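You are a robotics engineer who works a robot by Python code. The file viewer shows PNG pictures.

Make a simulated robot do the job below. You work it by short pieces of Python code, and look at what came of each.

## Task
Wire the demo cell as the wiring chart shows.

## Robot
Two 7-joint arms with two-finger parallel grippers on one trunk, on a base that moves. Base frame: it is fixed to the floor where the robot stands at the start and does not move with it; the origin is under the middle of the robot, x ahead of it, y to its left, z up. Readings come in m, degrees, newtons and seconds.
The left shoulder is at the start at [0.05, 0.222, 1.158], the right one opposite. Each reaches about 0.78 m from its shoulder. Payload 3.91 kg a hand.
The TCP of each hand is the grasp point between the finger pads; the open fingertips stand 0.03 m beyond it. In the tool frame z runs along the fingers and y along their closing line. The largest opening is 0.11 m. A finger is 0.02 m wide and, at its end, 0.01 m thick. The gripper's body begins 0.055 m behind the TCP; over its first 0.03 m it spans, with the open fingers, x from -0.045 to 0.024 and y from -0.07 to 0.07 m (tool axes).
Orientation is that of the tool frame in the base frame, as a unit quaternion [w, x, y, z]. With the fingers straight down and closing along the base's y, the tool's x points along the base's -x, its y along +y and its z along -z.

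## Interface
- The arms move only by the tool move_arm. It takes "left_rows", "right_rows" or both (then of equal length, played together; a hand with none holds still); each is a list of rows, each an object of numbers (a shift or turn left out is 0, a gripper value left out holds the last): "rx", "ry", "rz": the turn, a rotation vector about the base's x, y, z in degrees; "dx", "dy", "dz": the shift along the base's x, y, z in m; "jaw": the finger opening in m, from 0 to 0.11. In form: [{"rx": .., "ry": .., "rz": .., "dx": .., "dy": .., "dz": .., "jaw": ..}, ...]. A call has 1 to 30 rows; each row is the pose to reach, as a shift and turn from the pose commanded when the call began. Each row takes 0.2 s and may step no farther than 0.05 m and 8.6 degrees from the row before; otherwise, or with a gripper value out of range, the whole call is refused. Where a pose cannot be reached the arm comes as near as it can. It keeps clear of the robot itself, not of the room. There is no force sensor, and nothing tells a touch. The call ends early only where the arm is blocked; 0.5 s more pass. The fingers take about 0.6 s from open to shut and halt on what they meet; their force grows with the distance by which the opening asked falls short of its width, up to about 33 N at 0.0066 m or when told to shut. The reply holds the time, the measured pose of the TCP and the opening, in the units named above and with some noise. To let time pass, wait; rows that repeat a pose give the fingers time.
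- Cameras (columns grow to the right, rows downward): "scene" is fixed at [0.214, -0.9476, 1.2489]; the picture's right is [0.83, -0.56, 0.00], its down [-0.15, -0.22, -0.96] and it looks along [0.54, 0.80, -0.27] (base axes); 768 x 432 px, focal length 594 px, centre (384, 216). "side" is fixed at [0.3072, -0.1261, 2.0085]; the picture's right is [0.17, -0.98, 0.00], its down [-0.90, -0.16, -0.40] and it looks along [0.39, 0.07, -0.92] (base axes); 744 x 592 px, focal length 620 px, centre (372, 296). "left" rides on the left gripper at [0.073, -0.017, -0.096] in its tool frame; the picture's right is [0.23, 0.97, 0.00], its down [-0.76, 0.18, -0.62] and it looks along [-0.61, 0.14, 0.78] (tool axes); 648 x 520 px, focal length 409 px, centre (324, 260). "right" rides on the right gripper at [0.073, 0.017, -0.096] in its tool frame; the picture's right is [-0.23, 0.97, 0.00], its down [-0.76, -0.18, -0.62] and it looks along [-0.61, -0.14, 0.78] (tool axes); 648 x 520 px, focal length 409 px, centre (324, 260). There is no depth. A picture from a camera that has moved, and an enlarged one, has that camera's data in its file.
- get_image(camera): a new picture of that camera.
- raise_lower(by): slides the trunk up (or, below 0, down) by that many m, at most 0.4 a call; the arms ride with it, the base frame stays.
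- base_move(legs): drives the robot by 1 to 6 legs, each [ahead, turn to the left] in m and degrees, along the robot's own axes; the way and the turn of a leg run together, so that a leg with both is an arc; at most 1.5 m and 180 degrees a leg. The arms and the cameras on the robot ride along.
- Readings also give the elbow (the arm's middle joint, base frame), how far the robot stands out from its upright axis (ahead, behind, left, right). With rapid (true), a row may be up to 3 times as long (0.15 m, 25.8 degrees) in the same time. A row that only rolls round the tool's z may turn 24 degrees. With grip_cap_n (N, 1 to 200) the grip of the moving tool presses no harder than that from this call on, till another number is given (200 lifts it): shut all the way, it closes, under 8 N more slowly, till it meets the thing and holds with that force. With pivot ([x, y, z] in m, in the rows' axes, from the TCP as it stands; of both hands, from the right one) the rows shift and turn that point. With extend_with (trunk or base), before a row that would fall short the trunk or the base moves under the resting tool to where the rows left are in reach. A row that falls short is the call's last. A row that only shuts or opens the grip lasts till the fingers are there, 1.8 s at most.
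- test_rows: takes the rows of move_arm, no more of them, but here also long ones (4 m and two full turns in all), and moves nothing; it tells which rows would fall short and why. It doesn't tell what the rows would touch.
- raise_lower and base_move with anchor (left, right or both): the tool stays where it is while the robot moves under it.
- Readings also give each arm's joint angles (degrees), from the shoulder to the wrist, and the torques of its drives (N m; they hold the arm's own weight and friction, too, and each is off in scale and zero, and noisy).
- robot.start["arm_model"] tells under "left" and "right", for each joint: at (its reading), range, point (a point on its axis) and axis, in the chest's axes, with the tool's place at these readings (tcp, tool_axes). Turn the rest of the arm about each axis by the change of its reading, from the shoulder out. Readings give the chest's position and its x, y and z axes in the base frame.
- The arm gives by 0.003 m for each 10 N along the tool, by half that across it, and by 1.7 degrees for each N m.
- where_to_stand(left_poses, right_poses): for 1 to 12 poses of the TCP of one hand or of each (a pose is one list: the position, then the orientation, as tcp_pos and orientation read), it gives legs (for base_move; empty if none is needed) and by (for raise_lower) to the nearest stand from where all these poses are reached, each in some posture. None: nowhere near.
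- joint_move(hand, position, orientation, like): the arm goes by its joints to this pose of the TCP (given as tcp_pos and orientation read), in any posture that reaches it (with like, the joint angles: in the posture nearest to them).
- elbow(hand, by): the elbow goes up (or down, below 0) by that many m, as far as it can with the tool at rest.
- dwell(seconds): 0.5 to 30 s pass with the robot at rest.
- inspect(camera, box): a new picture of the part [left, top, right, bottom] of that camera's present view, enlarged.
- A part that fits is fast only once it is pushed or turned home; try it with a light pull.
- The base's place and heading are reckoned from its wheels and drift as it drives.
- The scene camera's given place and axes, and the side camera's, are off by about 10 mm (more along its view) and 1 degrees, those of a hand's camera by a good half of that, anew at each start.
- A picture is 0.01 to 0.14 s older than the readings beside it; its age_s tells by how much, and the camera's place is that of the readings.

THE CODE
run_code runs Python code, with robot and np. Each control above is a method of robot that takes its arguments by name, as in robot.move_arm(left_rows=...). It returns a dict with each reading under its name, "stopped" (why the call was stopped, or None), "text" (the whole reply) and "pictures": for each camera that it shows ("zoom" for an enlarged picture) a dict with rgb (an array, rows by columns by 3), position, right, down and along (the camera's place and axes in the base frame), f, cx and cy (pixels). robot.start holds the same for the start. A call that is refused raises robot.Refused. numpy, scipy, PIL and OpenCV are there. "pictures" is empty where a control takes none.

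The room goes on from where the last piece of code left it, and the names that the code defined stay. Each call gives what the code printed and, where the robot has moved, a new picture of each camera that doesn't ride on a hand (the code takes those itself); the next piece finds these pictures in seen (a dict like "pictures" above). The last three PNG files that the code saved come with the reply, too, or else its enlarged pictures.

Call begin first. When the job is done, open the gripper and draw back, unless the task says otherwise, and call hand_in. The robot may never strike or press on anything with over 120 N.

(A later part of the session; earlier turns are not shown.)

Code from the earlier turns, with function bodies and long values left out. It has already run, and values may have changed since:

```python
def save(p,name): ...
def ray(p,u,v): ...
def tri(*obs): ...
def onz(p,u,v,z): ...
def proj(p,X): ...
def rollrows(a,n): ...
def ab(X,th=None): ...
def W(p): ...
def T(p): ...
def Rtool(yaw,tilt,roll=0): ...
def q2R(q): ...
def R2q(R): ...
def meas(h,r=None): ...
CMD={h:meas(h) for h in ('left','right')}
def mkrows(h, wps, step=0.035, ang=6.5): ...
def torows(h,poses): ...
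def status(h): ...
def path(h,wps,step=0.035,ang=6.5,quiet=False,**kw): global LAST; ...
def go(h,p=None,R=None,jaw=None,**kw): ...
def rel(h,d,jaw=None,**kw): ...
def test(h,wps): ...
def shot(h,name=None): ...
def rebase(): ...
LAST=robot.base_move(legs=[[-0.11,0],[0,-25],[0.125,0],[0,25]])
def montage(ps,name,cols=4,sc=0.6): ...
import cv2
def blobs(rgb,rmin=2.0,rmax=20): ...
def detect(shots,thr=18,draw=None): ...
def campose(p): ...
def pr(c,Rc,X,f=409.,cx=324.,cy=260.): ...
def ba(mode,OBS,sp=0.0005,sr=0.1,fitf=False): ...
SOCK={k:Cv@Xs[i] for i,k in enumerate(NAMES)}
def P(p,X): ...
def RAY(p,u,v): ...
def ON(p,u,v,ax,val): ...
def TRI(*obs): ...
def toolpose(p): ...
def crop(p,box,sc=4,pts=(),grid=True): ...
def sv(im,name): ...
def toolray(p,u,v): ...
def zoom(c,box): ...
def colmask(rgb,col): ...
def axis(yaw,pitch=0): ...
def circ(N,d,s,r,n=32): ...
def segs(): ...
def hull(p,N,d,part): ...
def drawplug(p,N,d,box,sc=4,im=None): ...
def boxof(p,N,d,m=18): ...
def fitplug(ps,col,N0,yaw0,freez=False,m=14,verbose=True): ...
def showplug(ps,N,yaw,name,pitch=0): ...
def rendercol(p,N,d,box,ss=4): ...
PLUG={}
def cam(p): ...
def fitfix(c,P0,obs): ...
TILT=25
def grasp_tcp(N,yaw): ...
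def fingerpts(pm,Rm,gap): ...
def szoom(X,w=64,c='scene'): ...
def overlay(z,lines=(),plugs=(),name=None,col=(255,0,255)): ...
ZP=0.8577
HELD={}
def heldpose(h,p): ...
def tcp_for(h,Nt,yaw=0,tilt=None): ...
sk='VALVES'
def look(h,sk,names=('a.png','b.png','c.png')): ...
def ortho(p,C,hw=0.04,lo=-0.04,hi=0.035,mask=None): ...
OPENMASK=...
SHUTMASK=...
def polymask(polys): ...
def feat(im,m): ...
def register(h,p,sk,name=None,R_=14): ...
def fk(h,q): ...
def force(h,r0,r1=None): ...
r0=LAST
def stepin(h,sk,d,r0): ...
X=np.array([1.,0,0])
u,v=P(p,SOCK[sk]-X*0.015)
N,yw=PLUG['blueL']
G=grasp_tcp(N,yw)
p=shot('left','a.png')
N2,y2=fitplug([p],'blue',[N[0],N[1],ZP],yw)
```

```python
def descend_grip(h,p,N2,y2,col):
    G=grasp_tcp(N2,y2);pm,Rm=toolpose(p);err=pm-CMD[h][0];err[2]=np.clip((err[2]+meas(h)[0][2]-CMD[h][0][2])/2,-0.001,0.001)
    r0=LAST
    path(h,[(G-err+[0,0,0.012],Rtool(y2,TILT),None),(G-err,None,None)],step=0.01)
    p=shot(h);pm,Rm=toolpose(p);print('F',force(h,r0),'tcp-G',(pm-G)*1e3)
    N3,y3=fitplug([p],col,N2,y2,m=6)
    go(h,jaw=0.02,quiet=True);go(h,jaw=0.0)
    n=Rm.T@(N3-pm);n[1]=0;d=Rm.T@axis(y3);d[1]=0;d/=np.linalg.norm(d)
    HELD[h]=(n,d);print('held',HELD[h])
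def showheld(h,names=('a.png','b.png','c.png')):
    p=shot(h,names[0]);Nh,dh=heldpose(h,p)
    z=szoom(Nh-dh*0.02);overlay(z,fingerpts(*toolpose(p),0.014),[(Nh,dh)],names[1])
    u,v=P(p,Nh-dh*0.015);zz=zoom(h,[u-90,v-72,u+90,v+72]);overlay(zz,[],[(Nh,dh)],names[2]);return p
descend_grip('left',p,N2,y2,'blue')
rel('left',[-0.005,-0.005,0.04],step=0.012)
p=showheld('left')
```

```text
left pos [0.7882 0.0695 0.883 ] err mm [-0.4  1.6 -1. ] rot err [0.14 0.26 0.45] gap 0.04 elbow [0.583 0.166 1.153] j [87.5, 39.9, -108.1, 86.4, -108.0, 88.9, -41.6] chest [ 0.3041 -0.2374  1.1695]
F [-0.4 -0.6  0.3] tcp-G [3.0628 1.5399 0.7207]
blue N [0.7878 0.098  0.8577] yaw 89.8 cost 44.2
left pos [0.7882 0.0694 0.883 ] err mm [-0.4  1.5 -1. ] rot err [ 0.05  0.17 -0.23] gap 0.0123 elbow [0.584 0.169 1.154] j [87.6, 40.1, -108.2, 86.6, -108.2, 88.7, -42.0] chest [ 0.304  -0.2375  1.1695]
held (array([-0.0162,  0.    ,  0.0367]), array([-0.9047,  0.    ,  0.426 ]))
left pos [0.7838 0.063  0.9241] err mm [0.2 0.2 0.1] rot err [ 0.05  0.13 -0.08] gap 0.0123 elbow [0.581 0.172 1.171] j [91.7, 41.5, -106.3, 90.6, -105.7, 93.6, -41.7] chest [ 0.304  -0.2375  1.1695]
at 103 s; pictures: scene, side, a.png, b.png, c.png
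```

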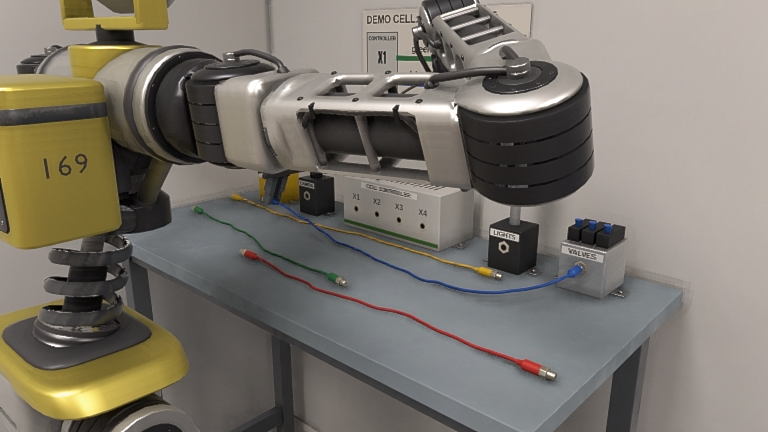

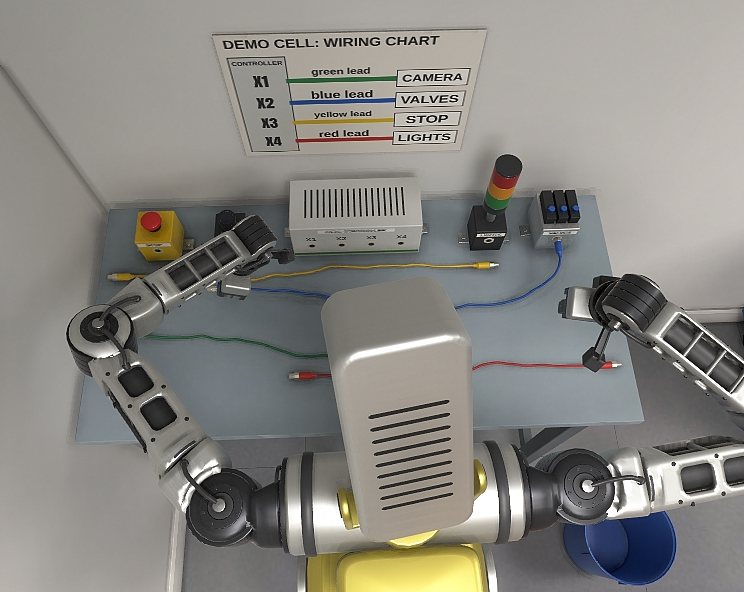

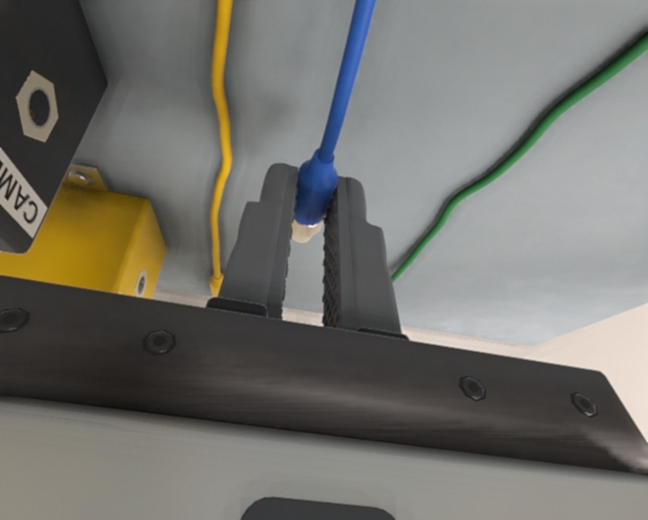

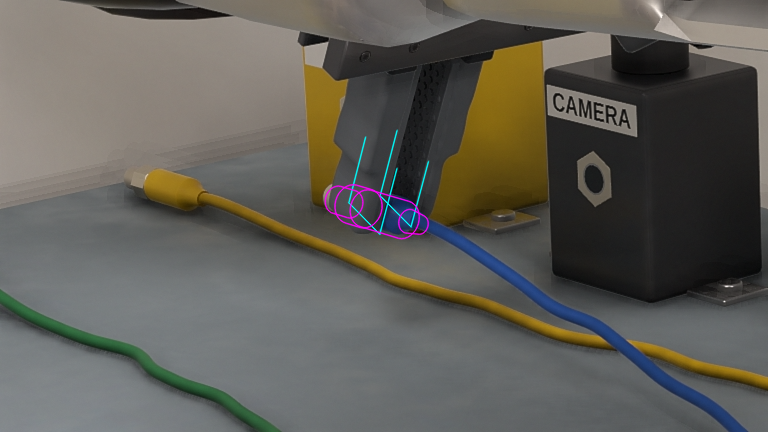

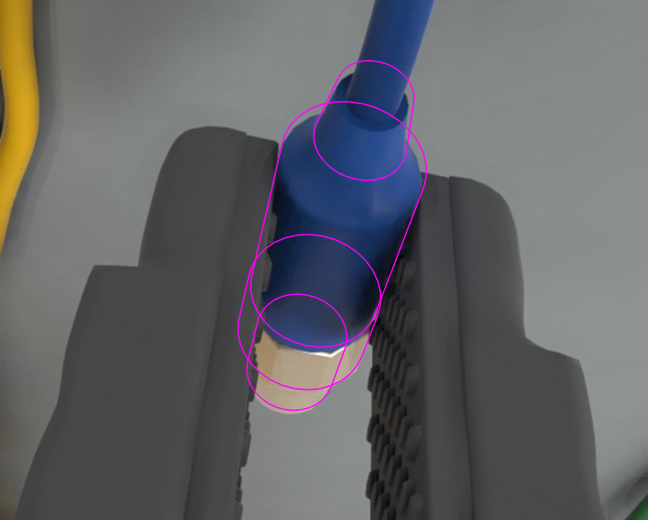

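```python
SHUTMASK['left']=[[(268,160),(300,163),(296,215),(286,324),(203,311),(204,295),(217,292),(244,199),(257,199)],[(335,173),(364,177),(370,220),(386,225),(404,330),(412,345),(320,330),(322,218)],OPENMASK['left'][2]]
path('left',[tcp_for('left',[0.79,0.02,0.91],60)+(None,),tcp_for('left',[0.80,-0.05,0.91],35)+(None,)],step=0.02,ang=5)
p=shot('left','a.png')
save(zoom('scene',[170,170,620,423]),'b.png')
```

```text
left pos [ 0.7741 -0.0682  0.9366] err mm [-1.1 -0.8  0.2] rot err [ 0.12  0.1  -0.03] gap 0.0123 elbow [0.602 0.147 1.182] j [94.0, 34.5, -106.6, 107.6, -115.2, 83.7, -69.1] chest [ 0.304  -0.2375  1.1695]
at 106 s; pictures: scene, side, a.png, b.png
```

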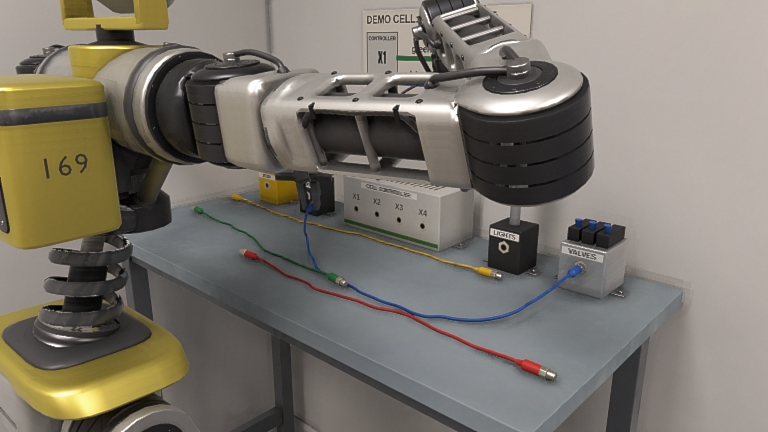

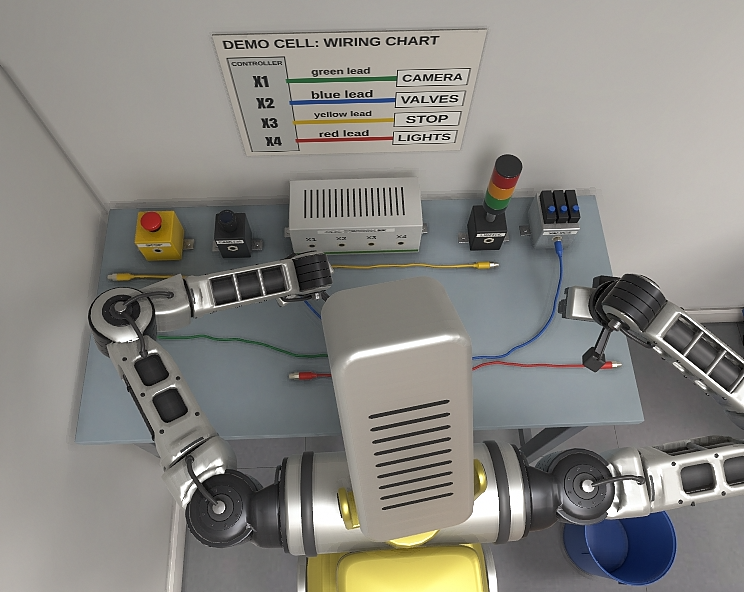

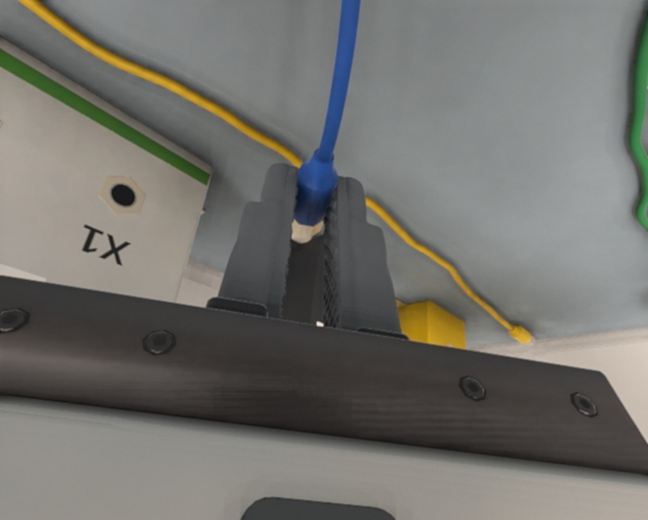

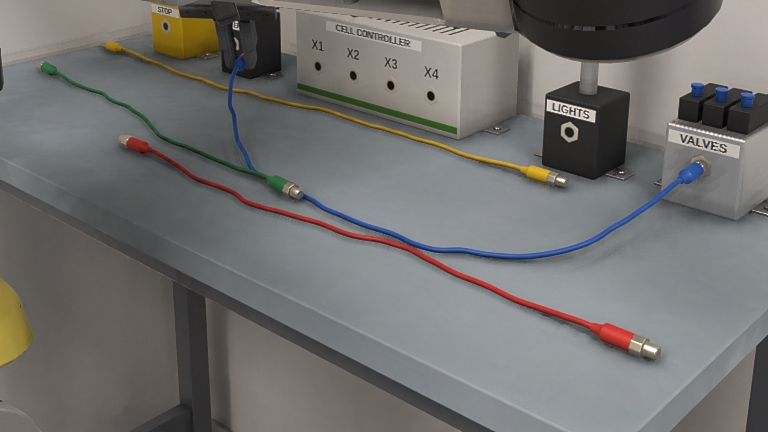

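```python
sk='X2'
path('left',[tcp_for('left',[0.83,-0.11,0.90],15)+(None,),tcp_for('left',SOCK[sk]+[-0.035,0,0])+(None,),tcp_for('left',SOCK[sk]+[-0.025,0,0])+(None,)],step=0.015,ang=4)
p,z,zz=look('left',sk)
register('left',p,sk)
save(zoom('scene',[170,170,620,423]),'c.png')
```

```text
left pos [ 0.8194 -0.1582  0.921 ] err mm [ 1.   1.4 -0.1] rot err [ 0.21 -0.1   0.49] gap 0.0123 elbow [0.627 0.094 1.173] j [92.7, 23.8, -107.2, 96.0, -115.0, 67.2, -100.5] chest [ 0.3044 -0.2388  1.1656]
nut-socket mm [-23.7724   1.7652  -0.4652] axis [1.     0.0071 0.0011]
ncc 0.92 off [0.   0.56 0.28] nut-socket [-23.77   1.2   -0.75] tip [-13.77   1.27  -0.74]
at 108 s; pictures: scene, side, a.png, b.png, c.png
```

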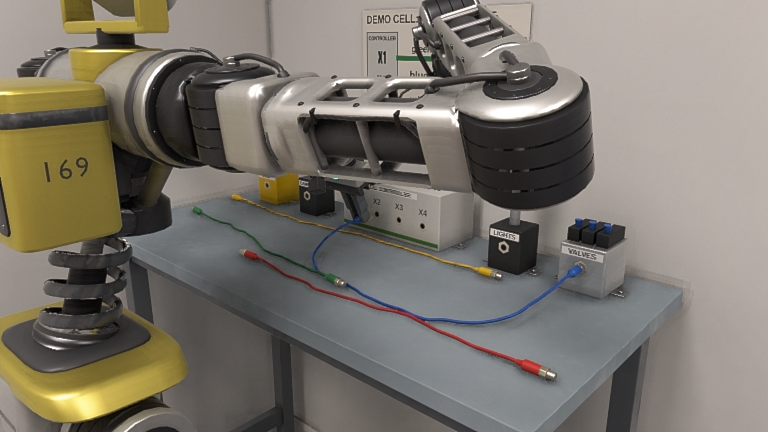

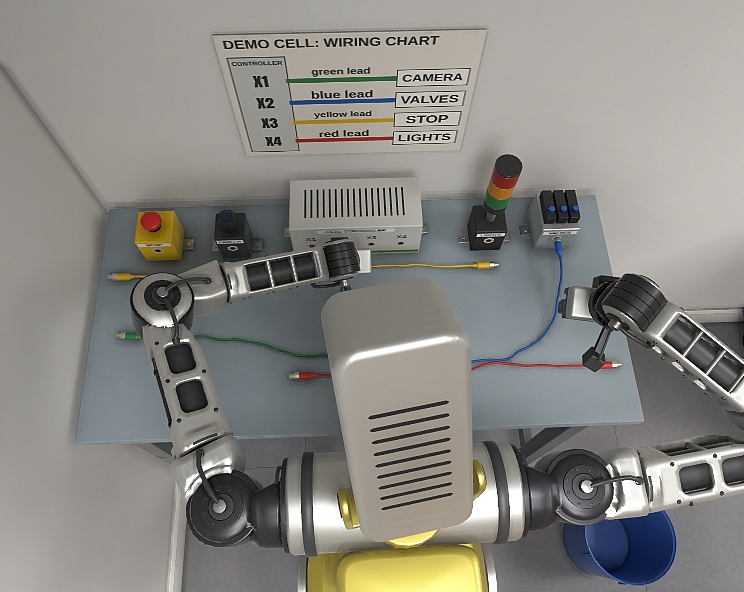

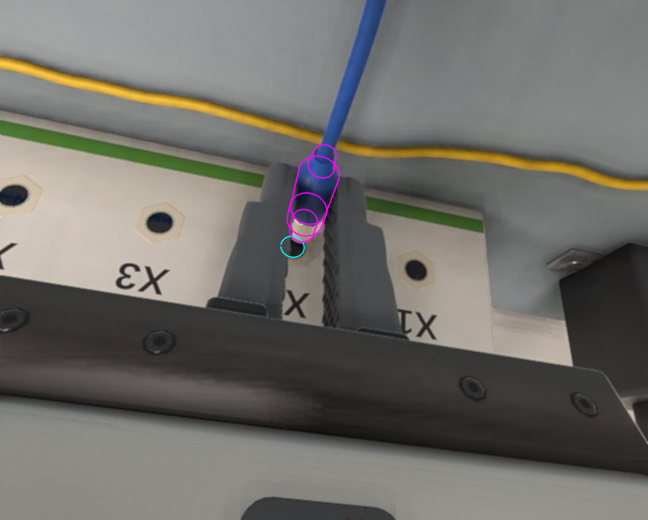

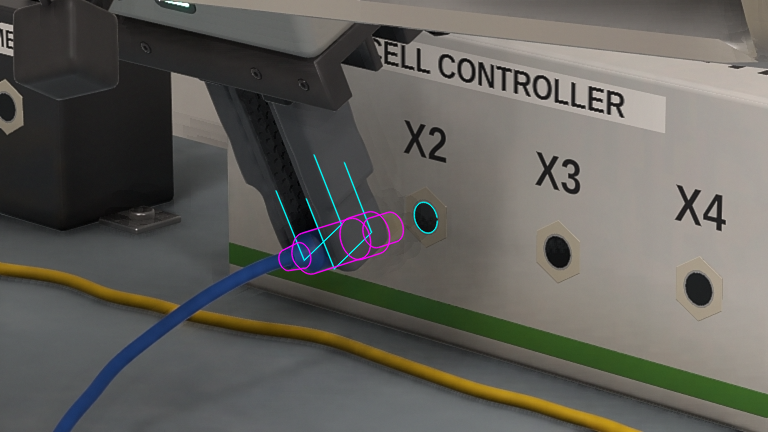

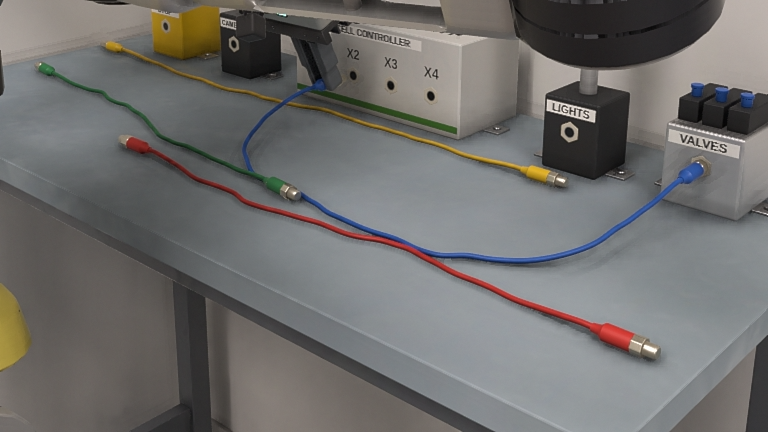

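```python
def align(h,sk):
    e=register(h,shot(h),sk)
    for tgt in (-0.007,-0.004):
        rel(h,[tgt-e[0],-e[1],-e[2]*0.8],step=0.004,quiet=True);e=register(h,shot(h),sk)
    if max(abs(e[1]),abs(e[2]))>0.0007:
        rel(h,[0.0005,-e[1],-e[2]*0.8],quiet=True);e=register(h,shot(h),sk)
    return e
def pushhome(h,sk,e):
    r0=LAST;hist=[]
    e=stepin(h,sk,[0.003,-e[1]*0.7,-e[2]*0.5],r0)
    for i in range(13):
        e=stepin(h,sk,[0.003 if i<3 else 0.002,0,0],r0);F=force(h,r0)[0];hist.append((e[0],F))
        if e[0]<0.002 and F>8: print('NOT ENTERING');rel(h,[-0.01,0,0],step=0.004);return None
        if e[0]>0.0083 and F>17: break
        if F>26: print('HIGH FORCE');return None
    else: return None
    give=(CMD[h][0]+CMD[h][1]@HELD[h][0]-SOCK[sk])[0]
    return r0
def pulltest(h,sk,r0):
    c=(CMD[h][0]+CMD[h][1]@HELD[h][0]-SOCK[sk])[0]
    stepin(h,sk,[-c+0.001,0,0],r0)
    for i in range(4):
        e=stepin(h,sk,[-0.0015,0,0],r0)
        if force(h,r0)[0]<-4: break
    ok=e[0]>0.0082 and force(h,r0)[0]<-3
    stepin(h,sk,[0.0015*(i+1)+0.001,0,0],r0);print('holds',ok);return ok
def release(h,sk):
    go(h,jaw=0.032,quiet=True);go(h,jaw=0.032,quiet=True)
    path(h,[(CMD[h][0]+[-0.025,0,0.05],None,None),(CMD[h][0]+[-0.09,0,0.085],None,0.04)],step=0.02)
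    p=shot(h);X=np.array([1.,0,0])
    overlay(szoom(SOCK[sk]+[-0.02,0,0.005]),[],[],'a.png')
    u,v=P(p,SOCK[sk]-X*0.015);overlay(zoom(h,[u-100,v-80,u+100,v+80]),[],[(SOCK[sk],X)],'b.png')
e=align('left',sk)
r0=pushhome('left',sk,e)
if r0 is not None and pulltest('left',sk,r0): release('left',sk)
else: look('left',sk)
```

```text
ncc 0.92 off [0.   0.56 0.28] nut-socket [-23.77   1.2   -0.75] tip [-13.77   1.27  -0.74]
ncc 0.86 off [ 0.   -0.68 -1.16] nut-socket [-18.86  -0.38  -0.01] tip [-8.86 -0.32 -0.02]
ncc 0.86 off [0.   0.74 0.48] nut-socket [-12.72  -0.07  -1.09] tip [-2.72 -0.   -1.08]
ncc 0.92 off [ 0.   -0.11  0.07] nut-socket [-13.43  -0.12   0.03] tip [-3.43 -0.07  0.03]
cmd nut -9.9 give [-0.8  0.6 -1.7] rot [ 0.08 -0.27  0.41] F [ 0.6 -0.7  0.3] gap 0.0123 ncc 0.94 off [0.   0.63 0.09] nut-socket [-10.44  -0.08  -0.06] tip [-0.44 -0.01 -0.05]
cmd nut -6.9 give [-1.6  0.6 -0.9] rot [0.27 0.16 0.03] F [ 3.9 -2.4  0.1] gap 0.0123 ncc 0.94 off [ 0.   -0.78  0.42] nut-socket [-8.96  0.01  0.15] tip [1.04 0.02 0.09]
cmd nut -3.9 give [-3.2  1.1 -0.7] rot [ 0.19  0.25 -0.04] F [ 6.  -1.5 -1. ] gap 0.0123 ncc 0.89 off [ 0.    0.02 -0.01] nut-socket [-7.7   0.05  0.33] tip [2.3  0.05 0.24]
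cmd nut -0.9 give [-4.1  0.5 -1.2] rot [0.35 0.52 0.13] F [10.2 -3.1 -2. ] gap 0.0123 ncc 0.92 off [ 0.    0.09 -0.22] nut-socket [-5.31  0.03 -0.15] tip [ 4.69  0.05 -0.28]
cmd nut 1.1 give [-5.2  1.1 -0.4] rot [0.29 0.67 0.08] F [13.5 -3.3 -2.9] gap 0.0123 ncc 0.85 off [0.   0.02 1.12] nut-socket [-4.14  0.03 -0.44] tip [ 5.85  0.04 -0.59]
cmd nut 3.1 give [-5.1  0.3 -1.6] rot [0.24 0.52 0.05] F [12.3 -2.9 -2.4] gap 0.0123 ncc 0.93 off [ 0.   -0.25 -0.26] nut-socket [-2.42  0.02  0.16] tip [7.58 0.03 0.04]
cmd nut 5.1 give [-4.8  0.5 -1.1] rot [0.41 0.7  0.02] F [11.9 -3.4 -0.3] gap 0.0123 ncc 0.79 off [0.   0.36 0.12] nut-socket [ 0.38  0.1  -0.6 ] tip [10.38  0.1  -0.76]
cmd nut 7.1 give [-7.3  0.4 -1. ] rot [0.26 0.91 0.13] F [17.9 -4.  -3.6] gap 0.0123 ncc 0.94 off [ 0.    0.35 -0.39] nut-socket [-0.7  -0.   -0.02] tip [ 9.3   0.02 -0.22]
cmd nut 1.0 give [-1.4  0.5 -0.7] rot [0.11 0.28 0.04] F [ 3.8 -0.7  1.4] gap 0.0123 ncc 0.93 off [0.   0.22 0.74] nut-socket [-0.69  0.1  -0.01] tip [ 9.31  0.11 -0.1 ]
cmd nut -0.5 give [ 0.3  0.2 -1.5] rot [0.06 0.18 0.03] F [ 0.9 -0.3  2.3] gap 0.0123 ncc 0.91 off [ 0.   -0.59 -0.36] nut-socket [-0.17  0.12 -0.29] tip [ 9.82  0.13 -0.36]
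cmd nut -2.0 give [ 1.2  0.2 -1.9] rot [-0.04 -0.04 -0.04] F [-1.4  0.1  2.3] gap 0.0123 ncc 0.90 off [ 0.   -0.64 -1.39] nut-socket [-1.1   0.12  0.16] tip [8.9  0.11 0.13]
cmd nut -3.5 give [ 2.7  1.1 -0.9] rot [ 0.05 -0.36 -0.03] F [-4.3  0.6  2.6] gap 0.0123 ncc 0.90 off [0.   0.09 1.02] nut-socket [-0.2   0.17 -0.28] tip [ 9.8   0.17 -0.26]
cmd nut 2.0 give [-2.8  0.9 -0.9] rot [ 0.05  0.03 -0.04] F [ 3.9 -0.6 -0. ] gap 0.0123 ncc 0.92 off [ 0.   -0.19  0.39] nut-socket [-0.62  0.17 -0.07] tip [ 9.38  0.16 -0.11]
holds True
left pos [ 0.7541 -0.1595  1.008 ] err mm [-1.2  1.   0.4] rot err [-0.05 -0.08  0.09] gap 0.0405 elbow [0.612 0.118 1.222] j [102.4, 29.0, -101.8, 113.2, -107.6, 77.7, -93.9] chest [ 0.3036 -0.2373  1.1709]
at 120 s; pictures: scene, side, a.png, b.png
```

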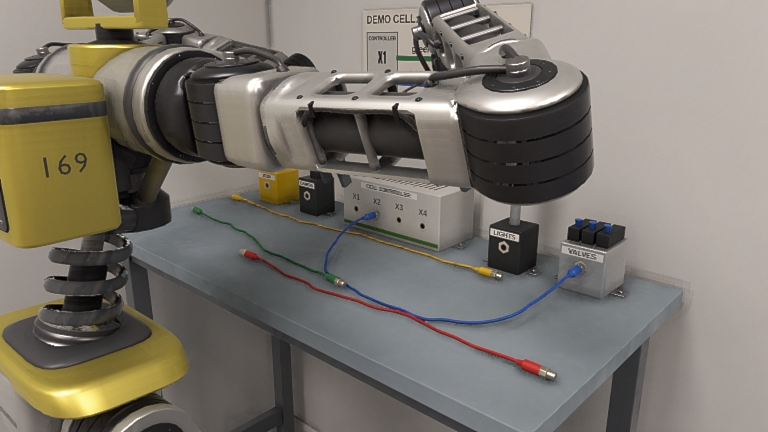

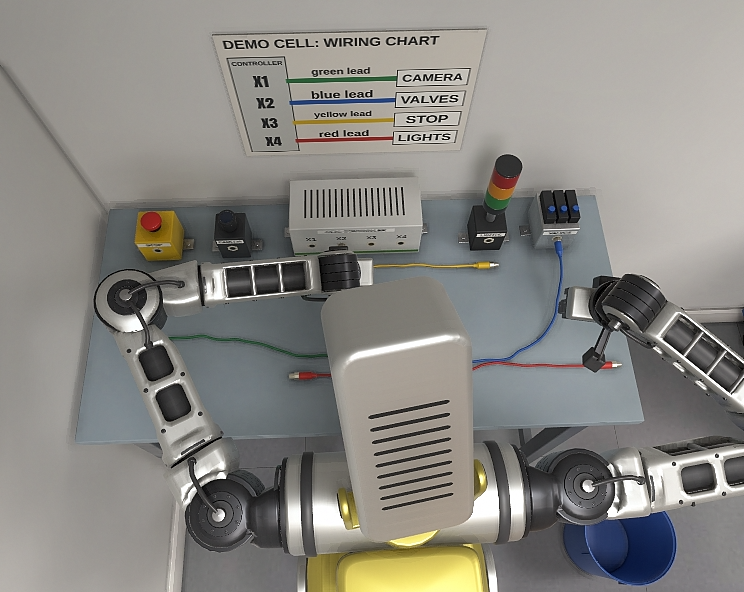

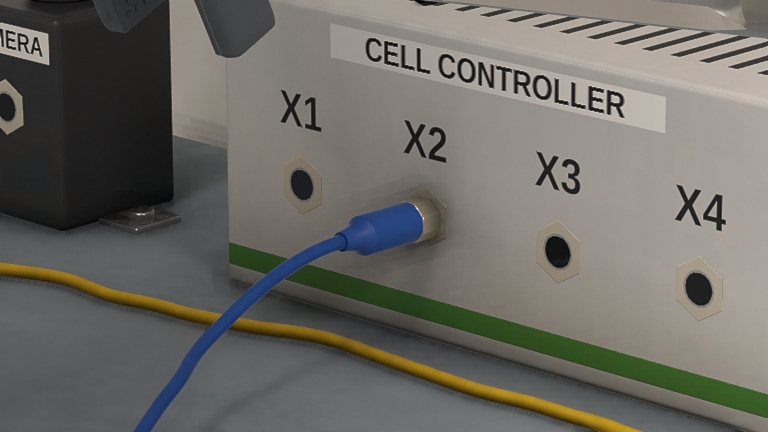

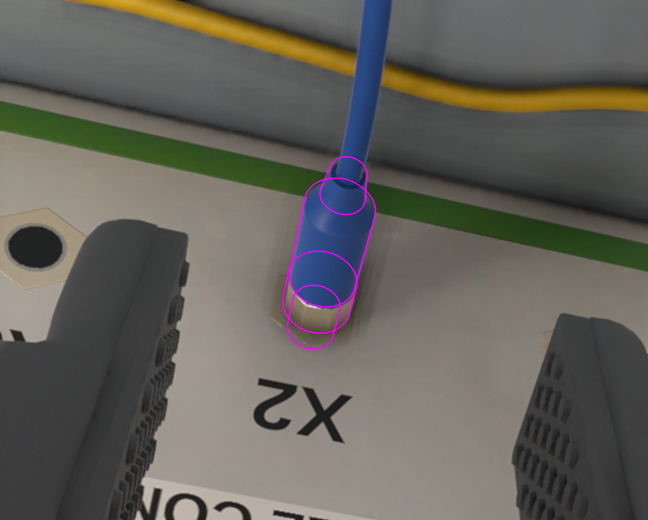

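```python
go('left',[0.66,0.02,1.06],Rtool(15,25),jaw=0.0)
def topview(p,name=None,z=0.853,a0=0.48,a1=0.92,b0=-0.74,b1=0.38,res=0.001):
    as_=np.arange(a1,a0,-res);bs=np.arange(b1,b0,-res);Bm,Am=np.meshgrid(bs,as_)
    X=np.stack([Am,Bm,np.full_like(Am,z)],-1);uv=(P(p,X)-0.5).astype(np.float32)
    c,Rc=cam(p);uv[((X-c)@Rc[:,2])<0.02]=-10
    im=cv2.remap(p['rgb'],uv[...,0],uv[...,1],cv2.INTER_CUBIC)
    for b in np.arange(np.ceil(b0*10)/10,b1,0.1):
        u=int((b1-b)/res);cv2.line(im,(u,0),(u,10),(255,0,255),1);cv2.putText(im,'%.1f'%b,(u-12,22),0,0.4,(255,0,255),1)
        for a in np.arange(np.ceil(a0*10)/10,a1,0.1): cv2.drawMarker(im,(u,int((a1-a)/res)),(255,0,255),cv2.MARKER_CROSS,5,1)
    for a in np.arange(np.ceil(a0*10)/10,a1,0.1):
        v=int((a1-a)/res);cv2.putText(im,'%.1f'%a,(2,v+4),0,0.4,(255,0,255),1)
    if name: sv(im,name)
    return im
def maps(name='a.png'):
    s=zoom('side',[60,130,660,607-15]);c=zoom('scene',[150,150,651,432])
    sv(np.vstack([topview(s),topview(c)]),name)
maps()
```

```text
left pos [0.6583 0.0228 1.0592] err mm [-1.7  2.8 -0.8] rot err [ 0.04 -0.04 -0.24] gap 0.0001 elbow [0.455 0.259 1.217] j [114.4, 70.0, -100.1, 139.4, -99.6, 88.9, -97.6] chest [ 0.304  -0.2378  1.1687]
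at 122 s; pictures: scene, side, a.png
```

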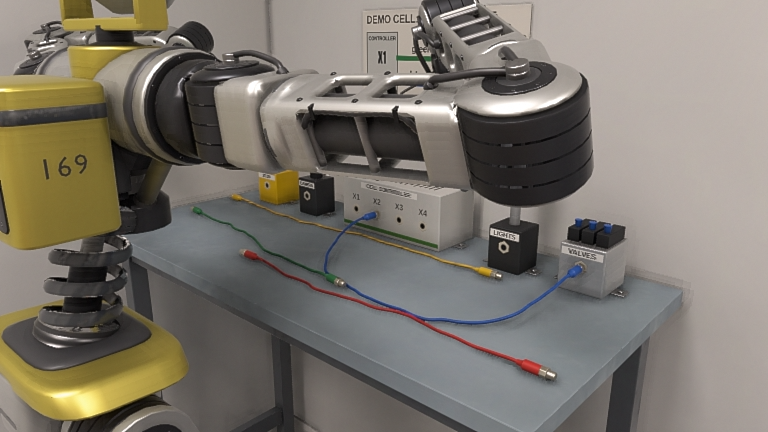

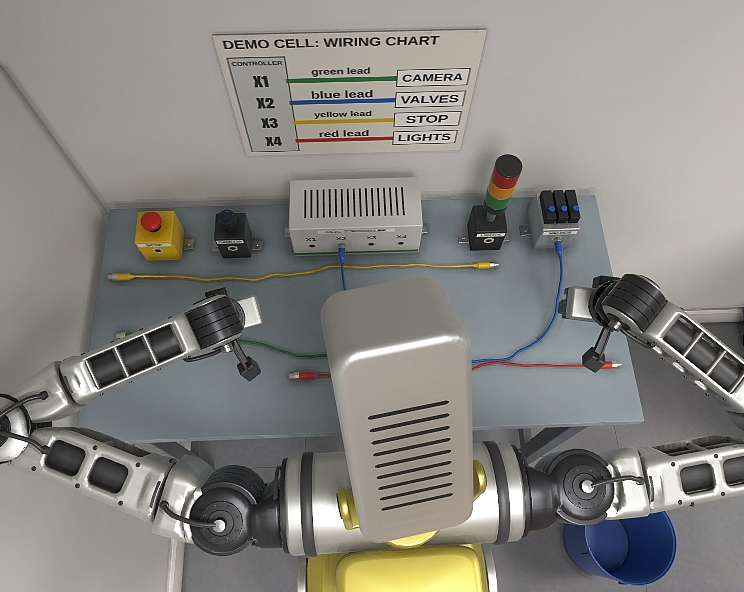

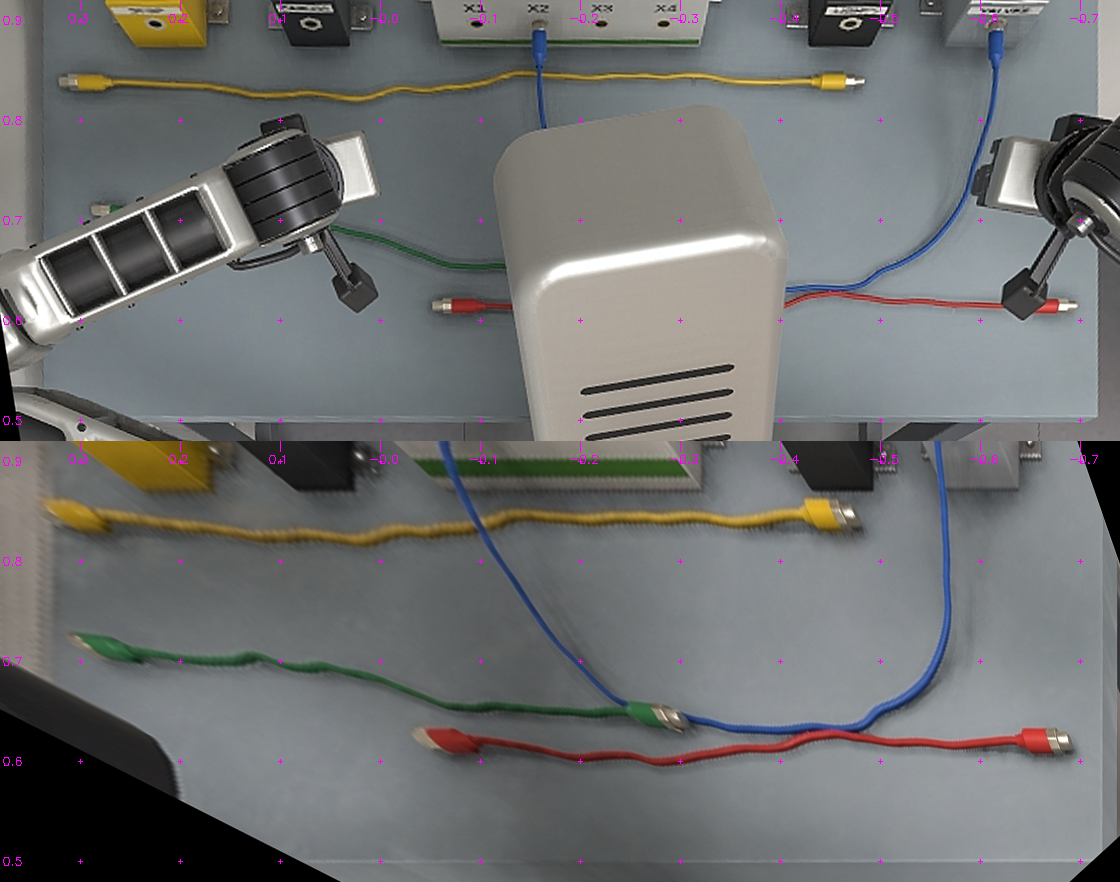

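```python
ZR=0.8836
def rake(h,a0,b0,a1,b1,yaw,hover=0.05):
    R=Rtool(yaw,TILT);o=-0.0036*axis(yaw)
    P0=np.array([a0,b0,ZR])+o;P1=np.array([a1,b1,ZR])+o
    test(h,[(P0+[0,0,hover],R),(P0,R),(P1,R)])
    go(h,P0+[0,0,hover],R,jaw=0.0)
    p=shot(h);err=(toolpose(p)[0]+meas(h)[0])/2-CMD[h][0];err[2]=np.clip(err[2],-0.001,0.001)
    return P0-err,P1-err,p
P0,P1,p=rake('left',0.725,0.17,0.615,0.17,15)
r0=LAST;go('left',P0,step=0.012);print(force('left',r0));shot('left','a.png')
go('left',P1,step=0.012);print(force('left',r0));rel('left',[0.01,0,0.07],step=0.02)
go('left',[0.72,0.16,1.02],Rtool(20,25))
maps('b.png')
```

```text
every row is in reach
left pos [0.7209 0.1706 0.9327] err mm [-0.6  1.6 -0.9] rot err [-0.01  0.07 -0.02] gap 0.0001 elbow [0.395 0.279 1.168] j [96.2, 83.6, -109.8, 116.0, -115.8, 61.5, -126.2] chest [ 0.3039 -0.2377  1.1687]
left pos [0.7216 0.1695 0.8842] err mm [-0.2  2.  -0.4] rot err [-0.01  0.07 -0.02] gap 0.0001 elbow [0.413 0.276 1.165] j [90.6, 80.3, -114.0, 113.1, -122.6, 53.7, -120.4] chest [ 0.3035 -0.2376  1.1717]
[ 0.3 -0.4 -0.9]
left pos [0.6132 0.1676 0.8845] err mm [ 1.5  0.2 -0.1] rot err [ 0.24 -0.04 -0.08] gap 0.0001 elbow [0.299 0.28  1.156] j [89.5, 101.7, -116.1, 133.4, -131.6, 56.0, -121.2] chest [ 0.304  -0.2387  1.1656]
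[-1.5 -1.6 -6.8]
left pos [0.6207 0.1678 0.9538] err mm [-1.   0.4 -0.8] rot err [ 0.01  0.18 -0.12] gap 0.0001 elbow [0.286 0.278 1.16 ] j [93.5, 104.3, -102.6, 136.2, -116.5, 67.7, -129.2] chest [ 0.3039 -0.2386  1.1655]
left pos [0.7208 0.1597 1.0185] err mm [ 0.8 -0.3 -1.5] rot err [0.2  0.03 0.01] gap 0.0001 elbow [0.399 0.282 1.177] j [97.5, 83.1, -93.8, 119.2, -108.2, 78.6, -123.5] chest [ 0.3044 -0.2382  1.1706]
at 130 s; pictures: scene, side, a.png, b.png
```

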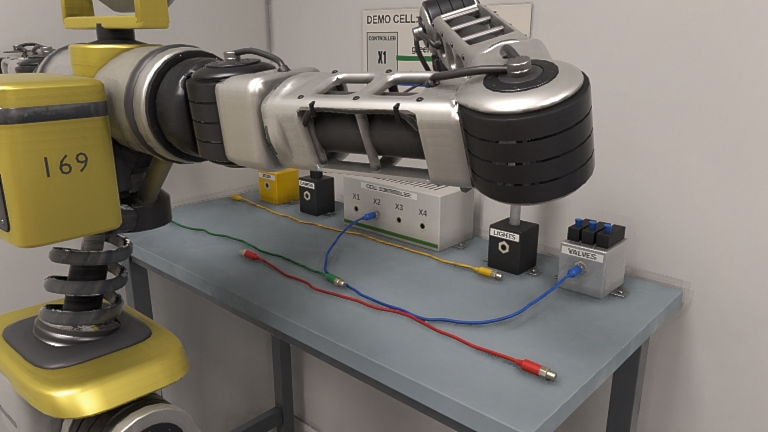

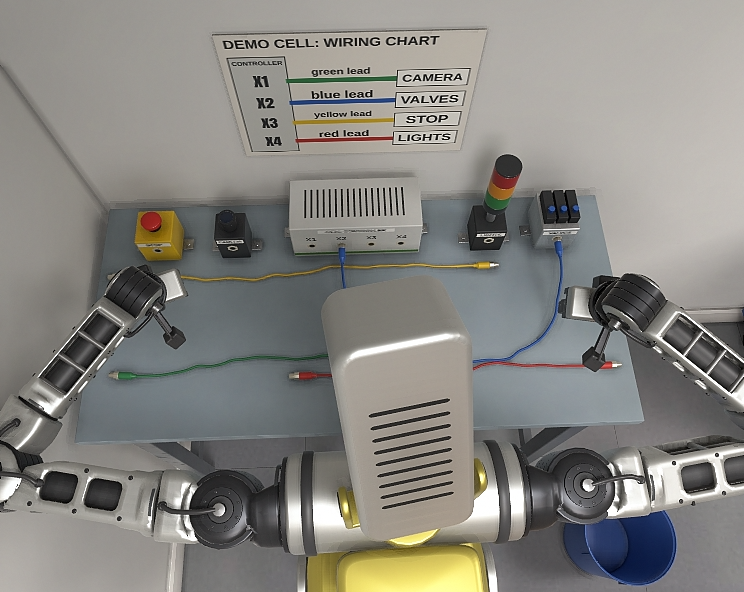

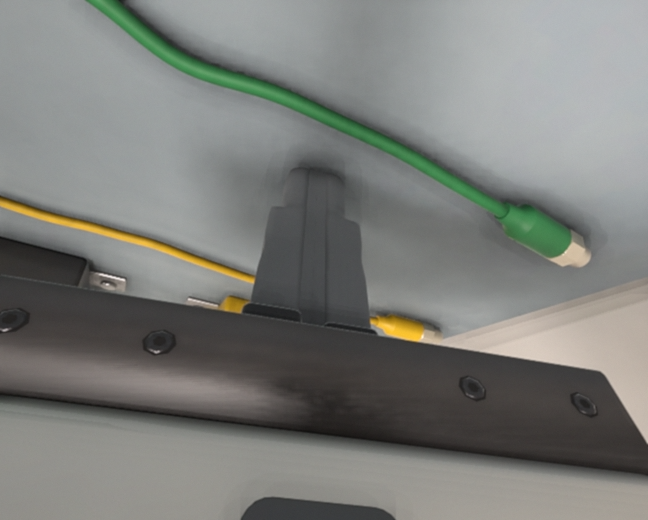

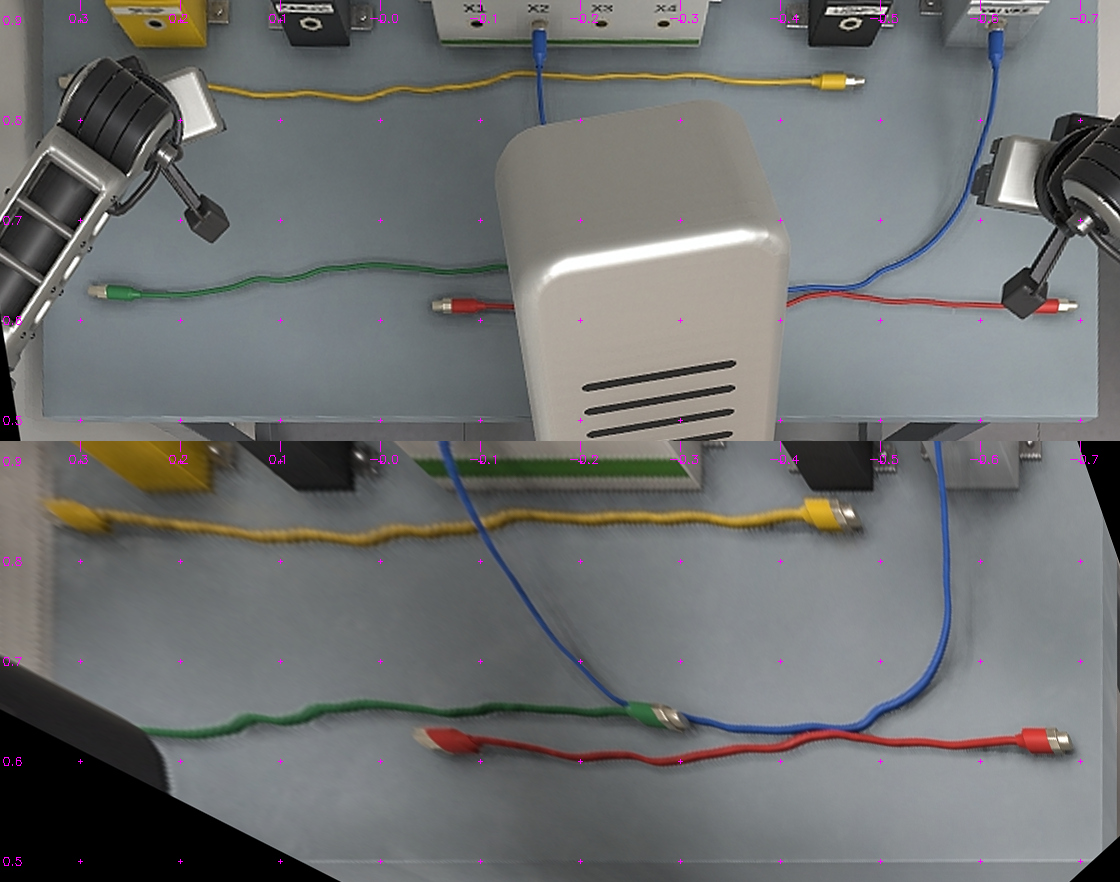

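```python
P0,P1,p=rake('left',0.845,0.24,0.762,0.24,10,hover=0.035)
save(szoom([0.85,0.24,0.90]),'a.png');save(p,'b.png')
```

```text
every row is in reach
left pos [0.8406 0.2393 0.9176] err mm [-0.9 -0.  -1. ] rot err [ 0.02  0.07 -0.05] gap 0.0001 elbow [0.482 0.25  1.152] j [83.8, 65.9, -96.8, 76.8, -99.9, 54.0, -156.0] chest [ 0.3045 -0.2383  1.1706]
at 132 s; pictures: scene, side, a.png, b.png
```

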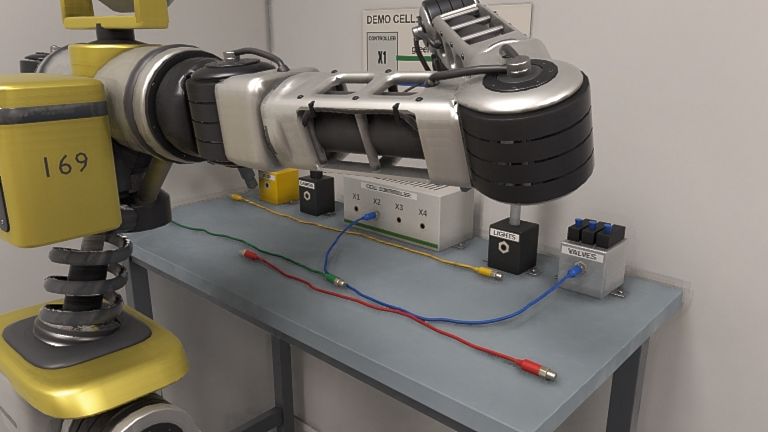

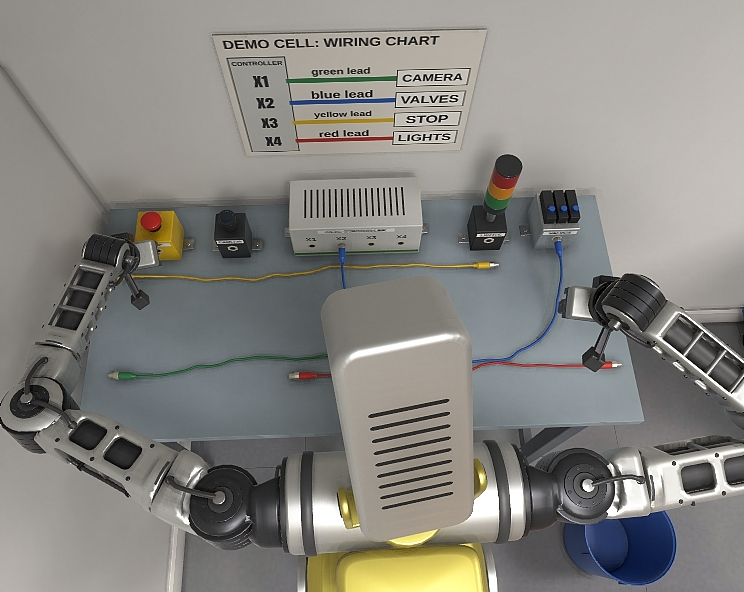

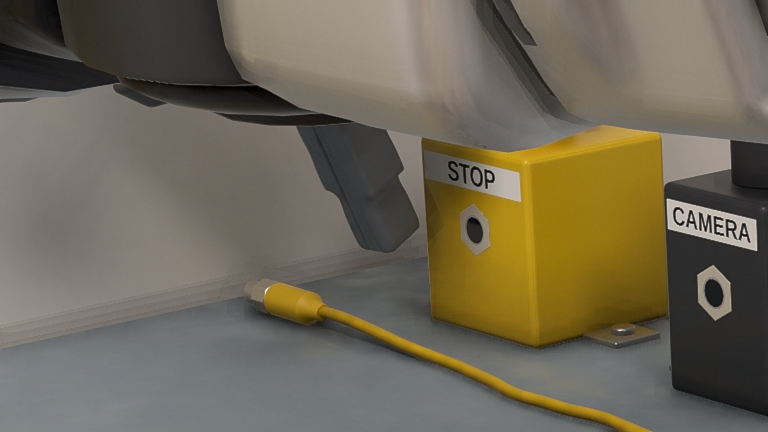

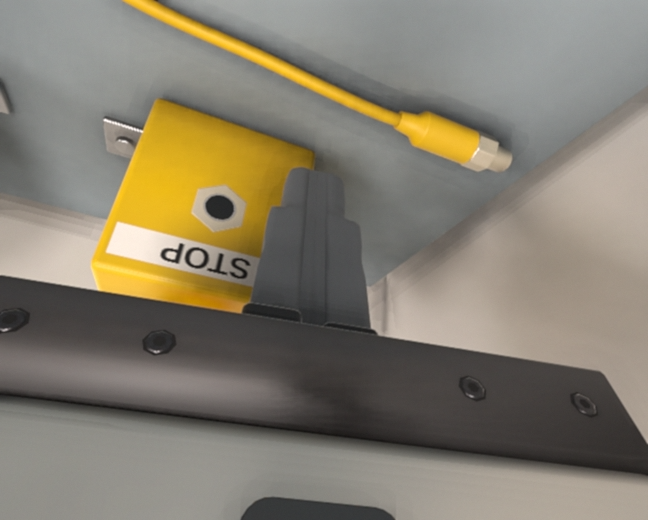

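```python
print(ON(p,340,93,2,0.853),ON(p,300,75,2,0.853))
r0=LAST;go('left',P0,step=0.01);print(force('left',r0));shot('left','a.png')
go('left',P1,step=0.01);rel('left',[0.008,0,0.04],step=0.02)
go('left',[0.70,0.20,0.99],Rtool(50,25),jaw=0.04)
p=shot('left','b.png')
maps('c.png')
```

```text
[0.8378 0.2421 0.853 ] [0.837  0.2257 0.853 ]
left pos [0.8414 0.2401 0.8843] err mm [-0.3  0.6 -0.3] rot err [ 0.11 -0.07  0.1 ] gap 0.0001 elbow [0.486 0.247 1.143] j [79.7, 64.3, -97.5, 74.1, -100.3, 49.3, -155.9] chest [ 0.3047 -0.2382  1.1706]
[ 0.6  0.2 -0.9]
left pos [0.759  0.2399 0.8833] err mm [ 0.3  0.4 -1.3] rot err [-0.   -0.18  0.07] gap 0.0001 elbow [0.414 0.277 1.153] j [78.0, 79.9, -98.1, 95.4, -108.4, 48.3, -147.4] chest [ 0.3046 -0.2382  1.1706]
left pos [0.767  0.2401 0.9236] err mm [ 0.3  0.6 -1. ] rot err [-0.   -0.18  0.07] gap 0.0001 elbow [0.41  0.28  1.156] j [81.7, 80.4, -94.4, 95.9, -105.3, 55.2, -150.2] chest [ 0.3047 -0.2382  1.1706]
left pos [0.7004 0.1997 0.9889] err mm [ 0.4 -0.3 -1.1] rot err [-0.04  0.08 -0.02] gap 0.0402 elbow [0.397 0.28  1.168] j [86.4, 83.2, -87.9, 117.7, -115.8, 86.2, -95.7] chest [ 0.3047 -0.2381  1.1706]
at 138 s; pictures: scene, side, a.png, b.png, c.png
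```

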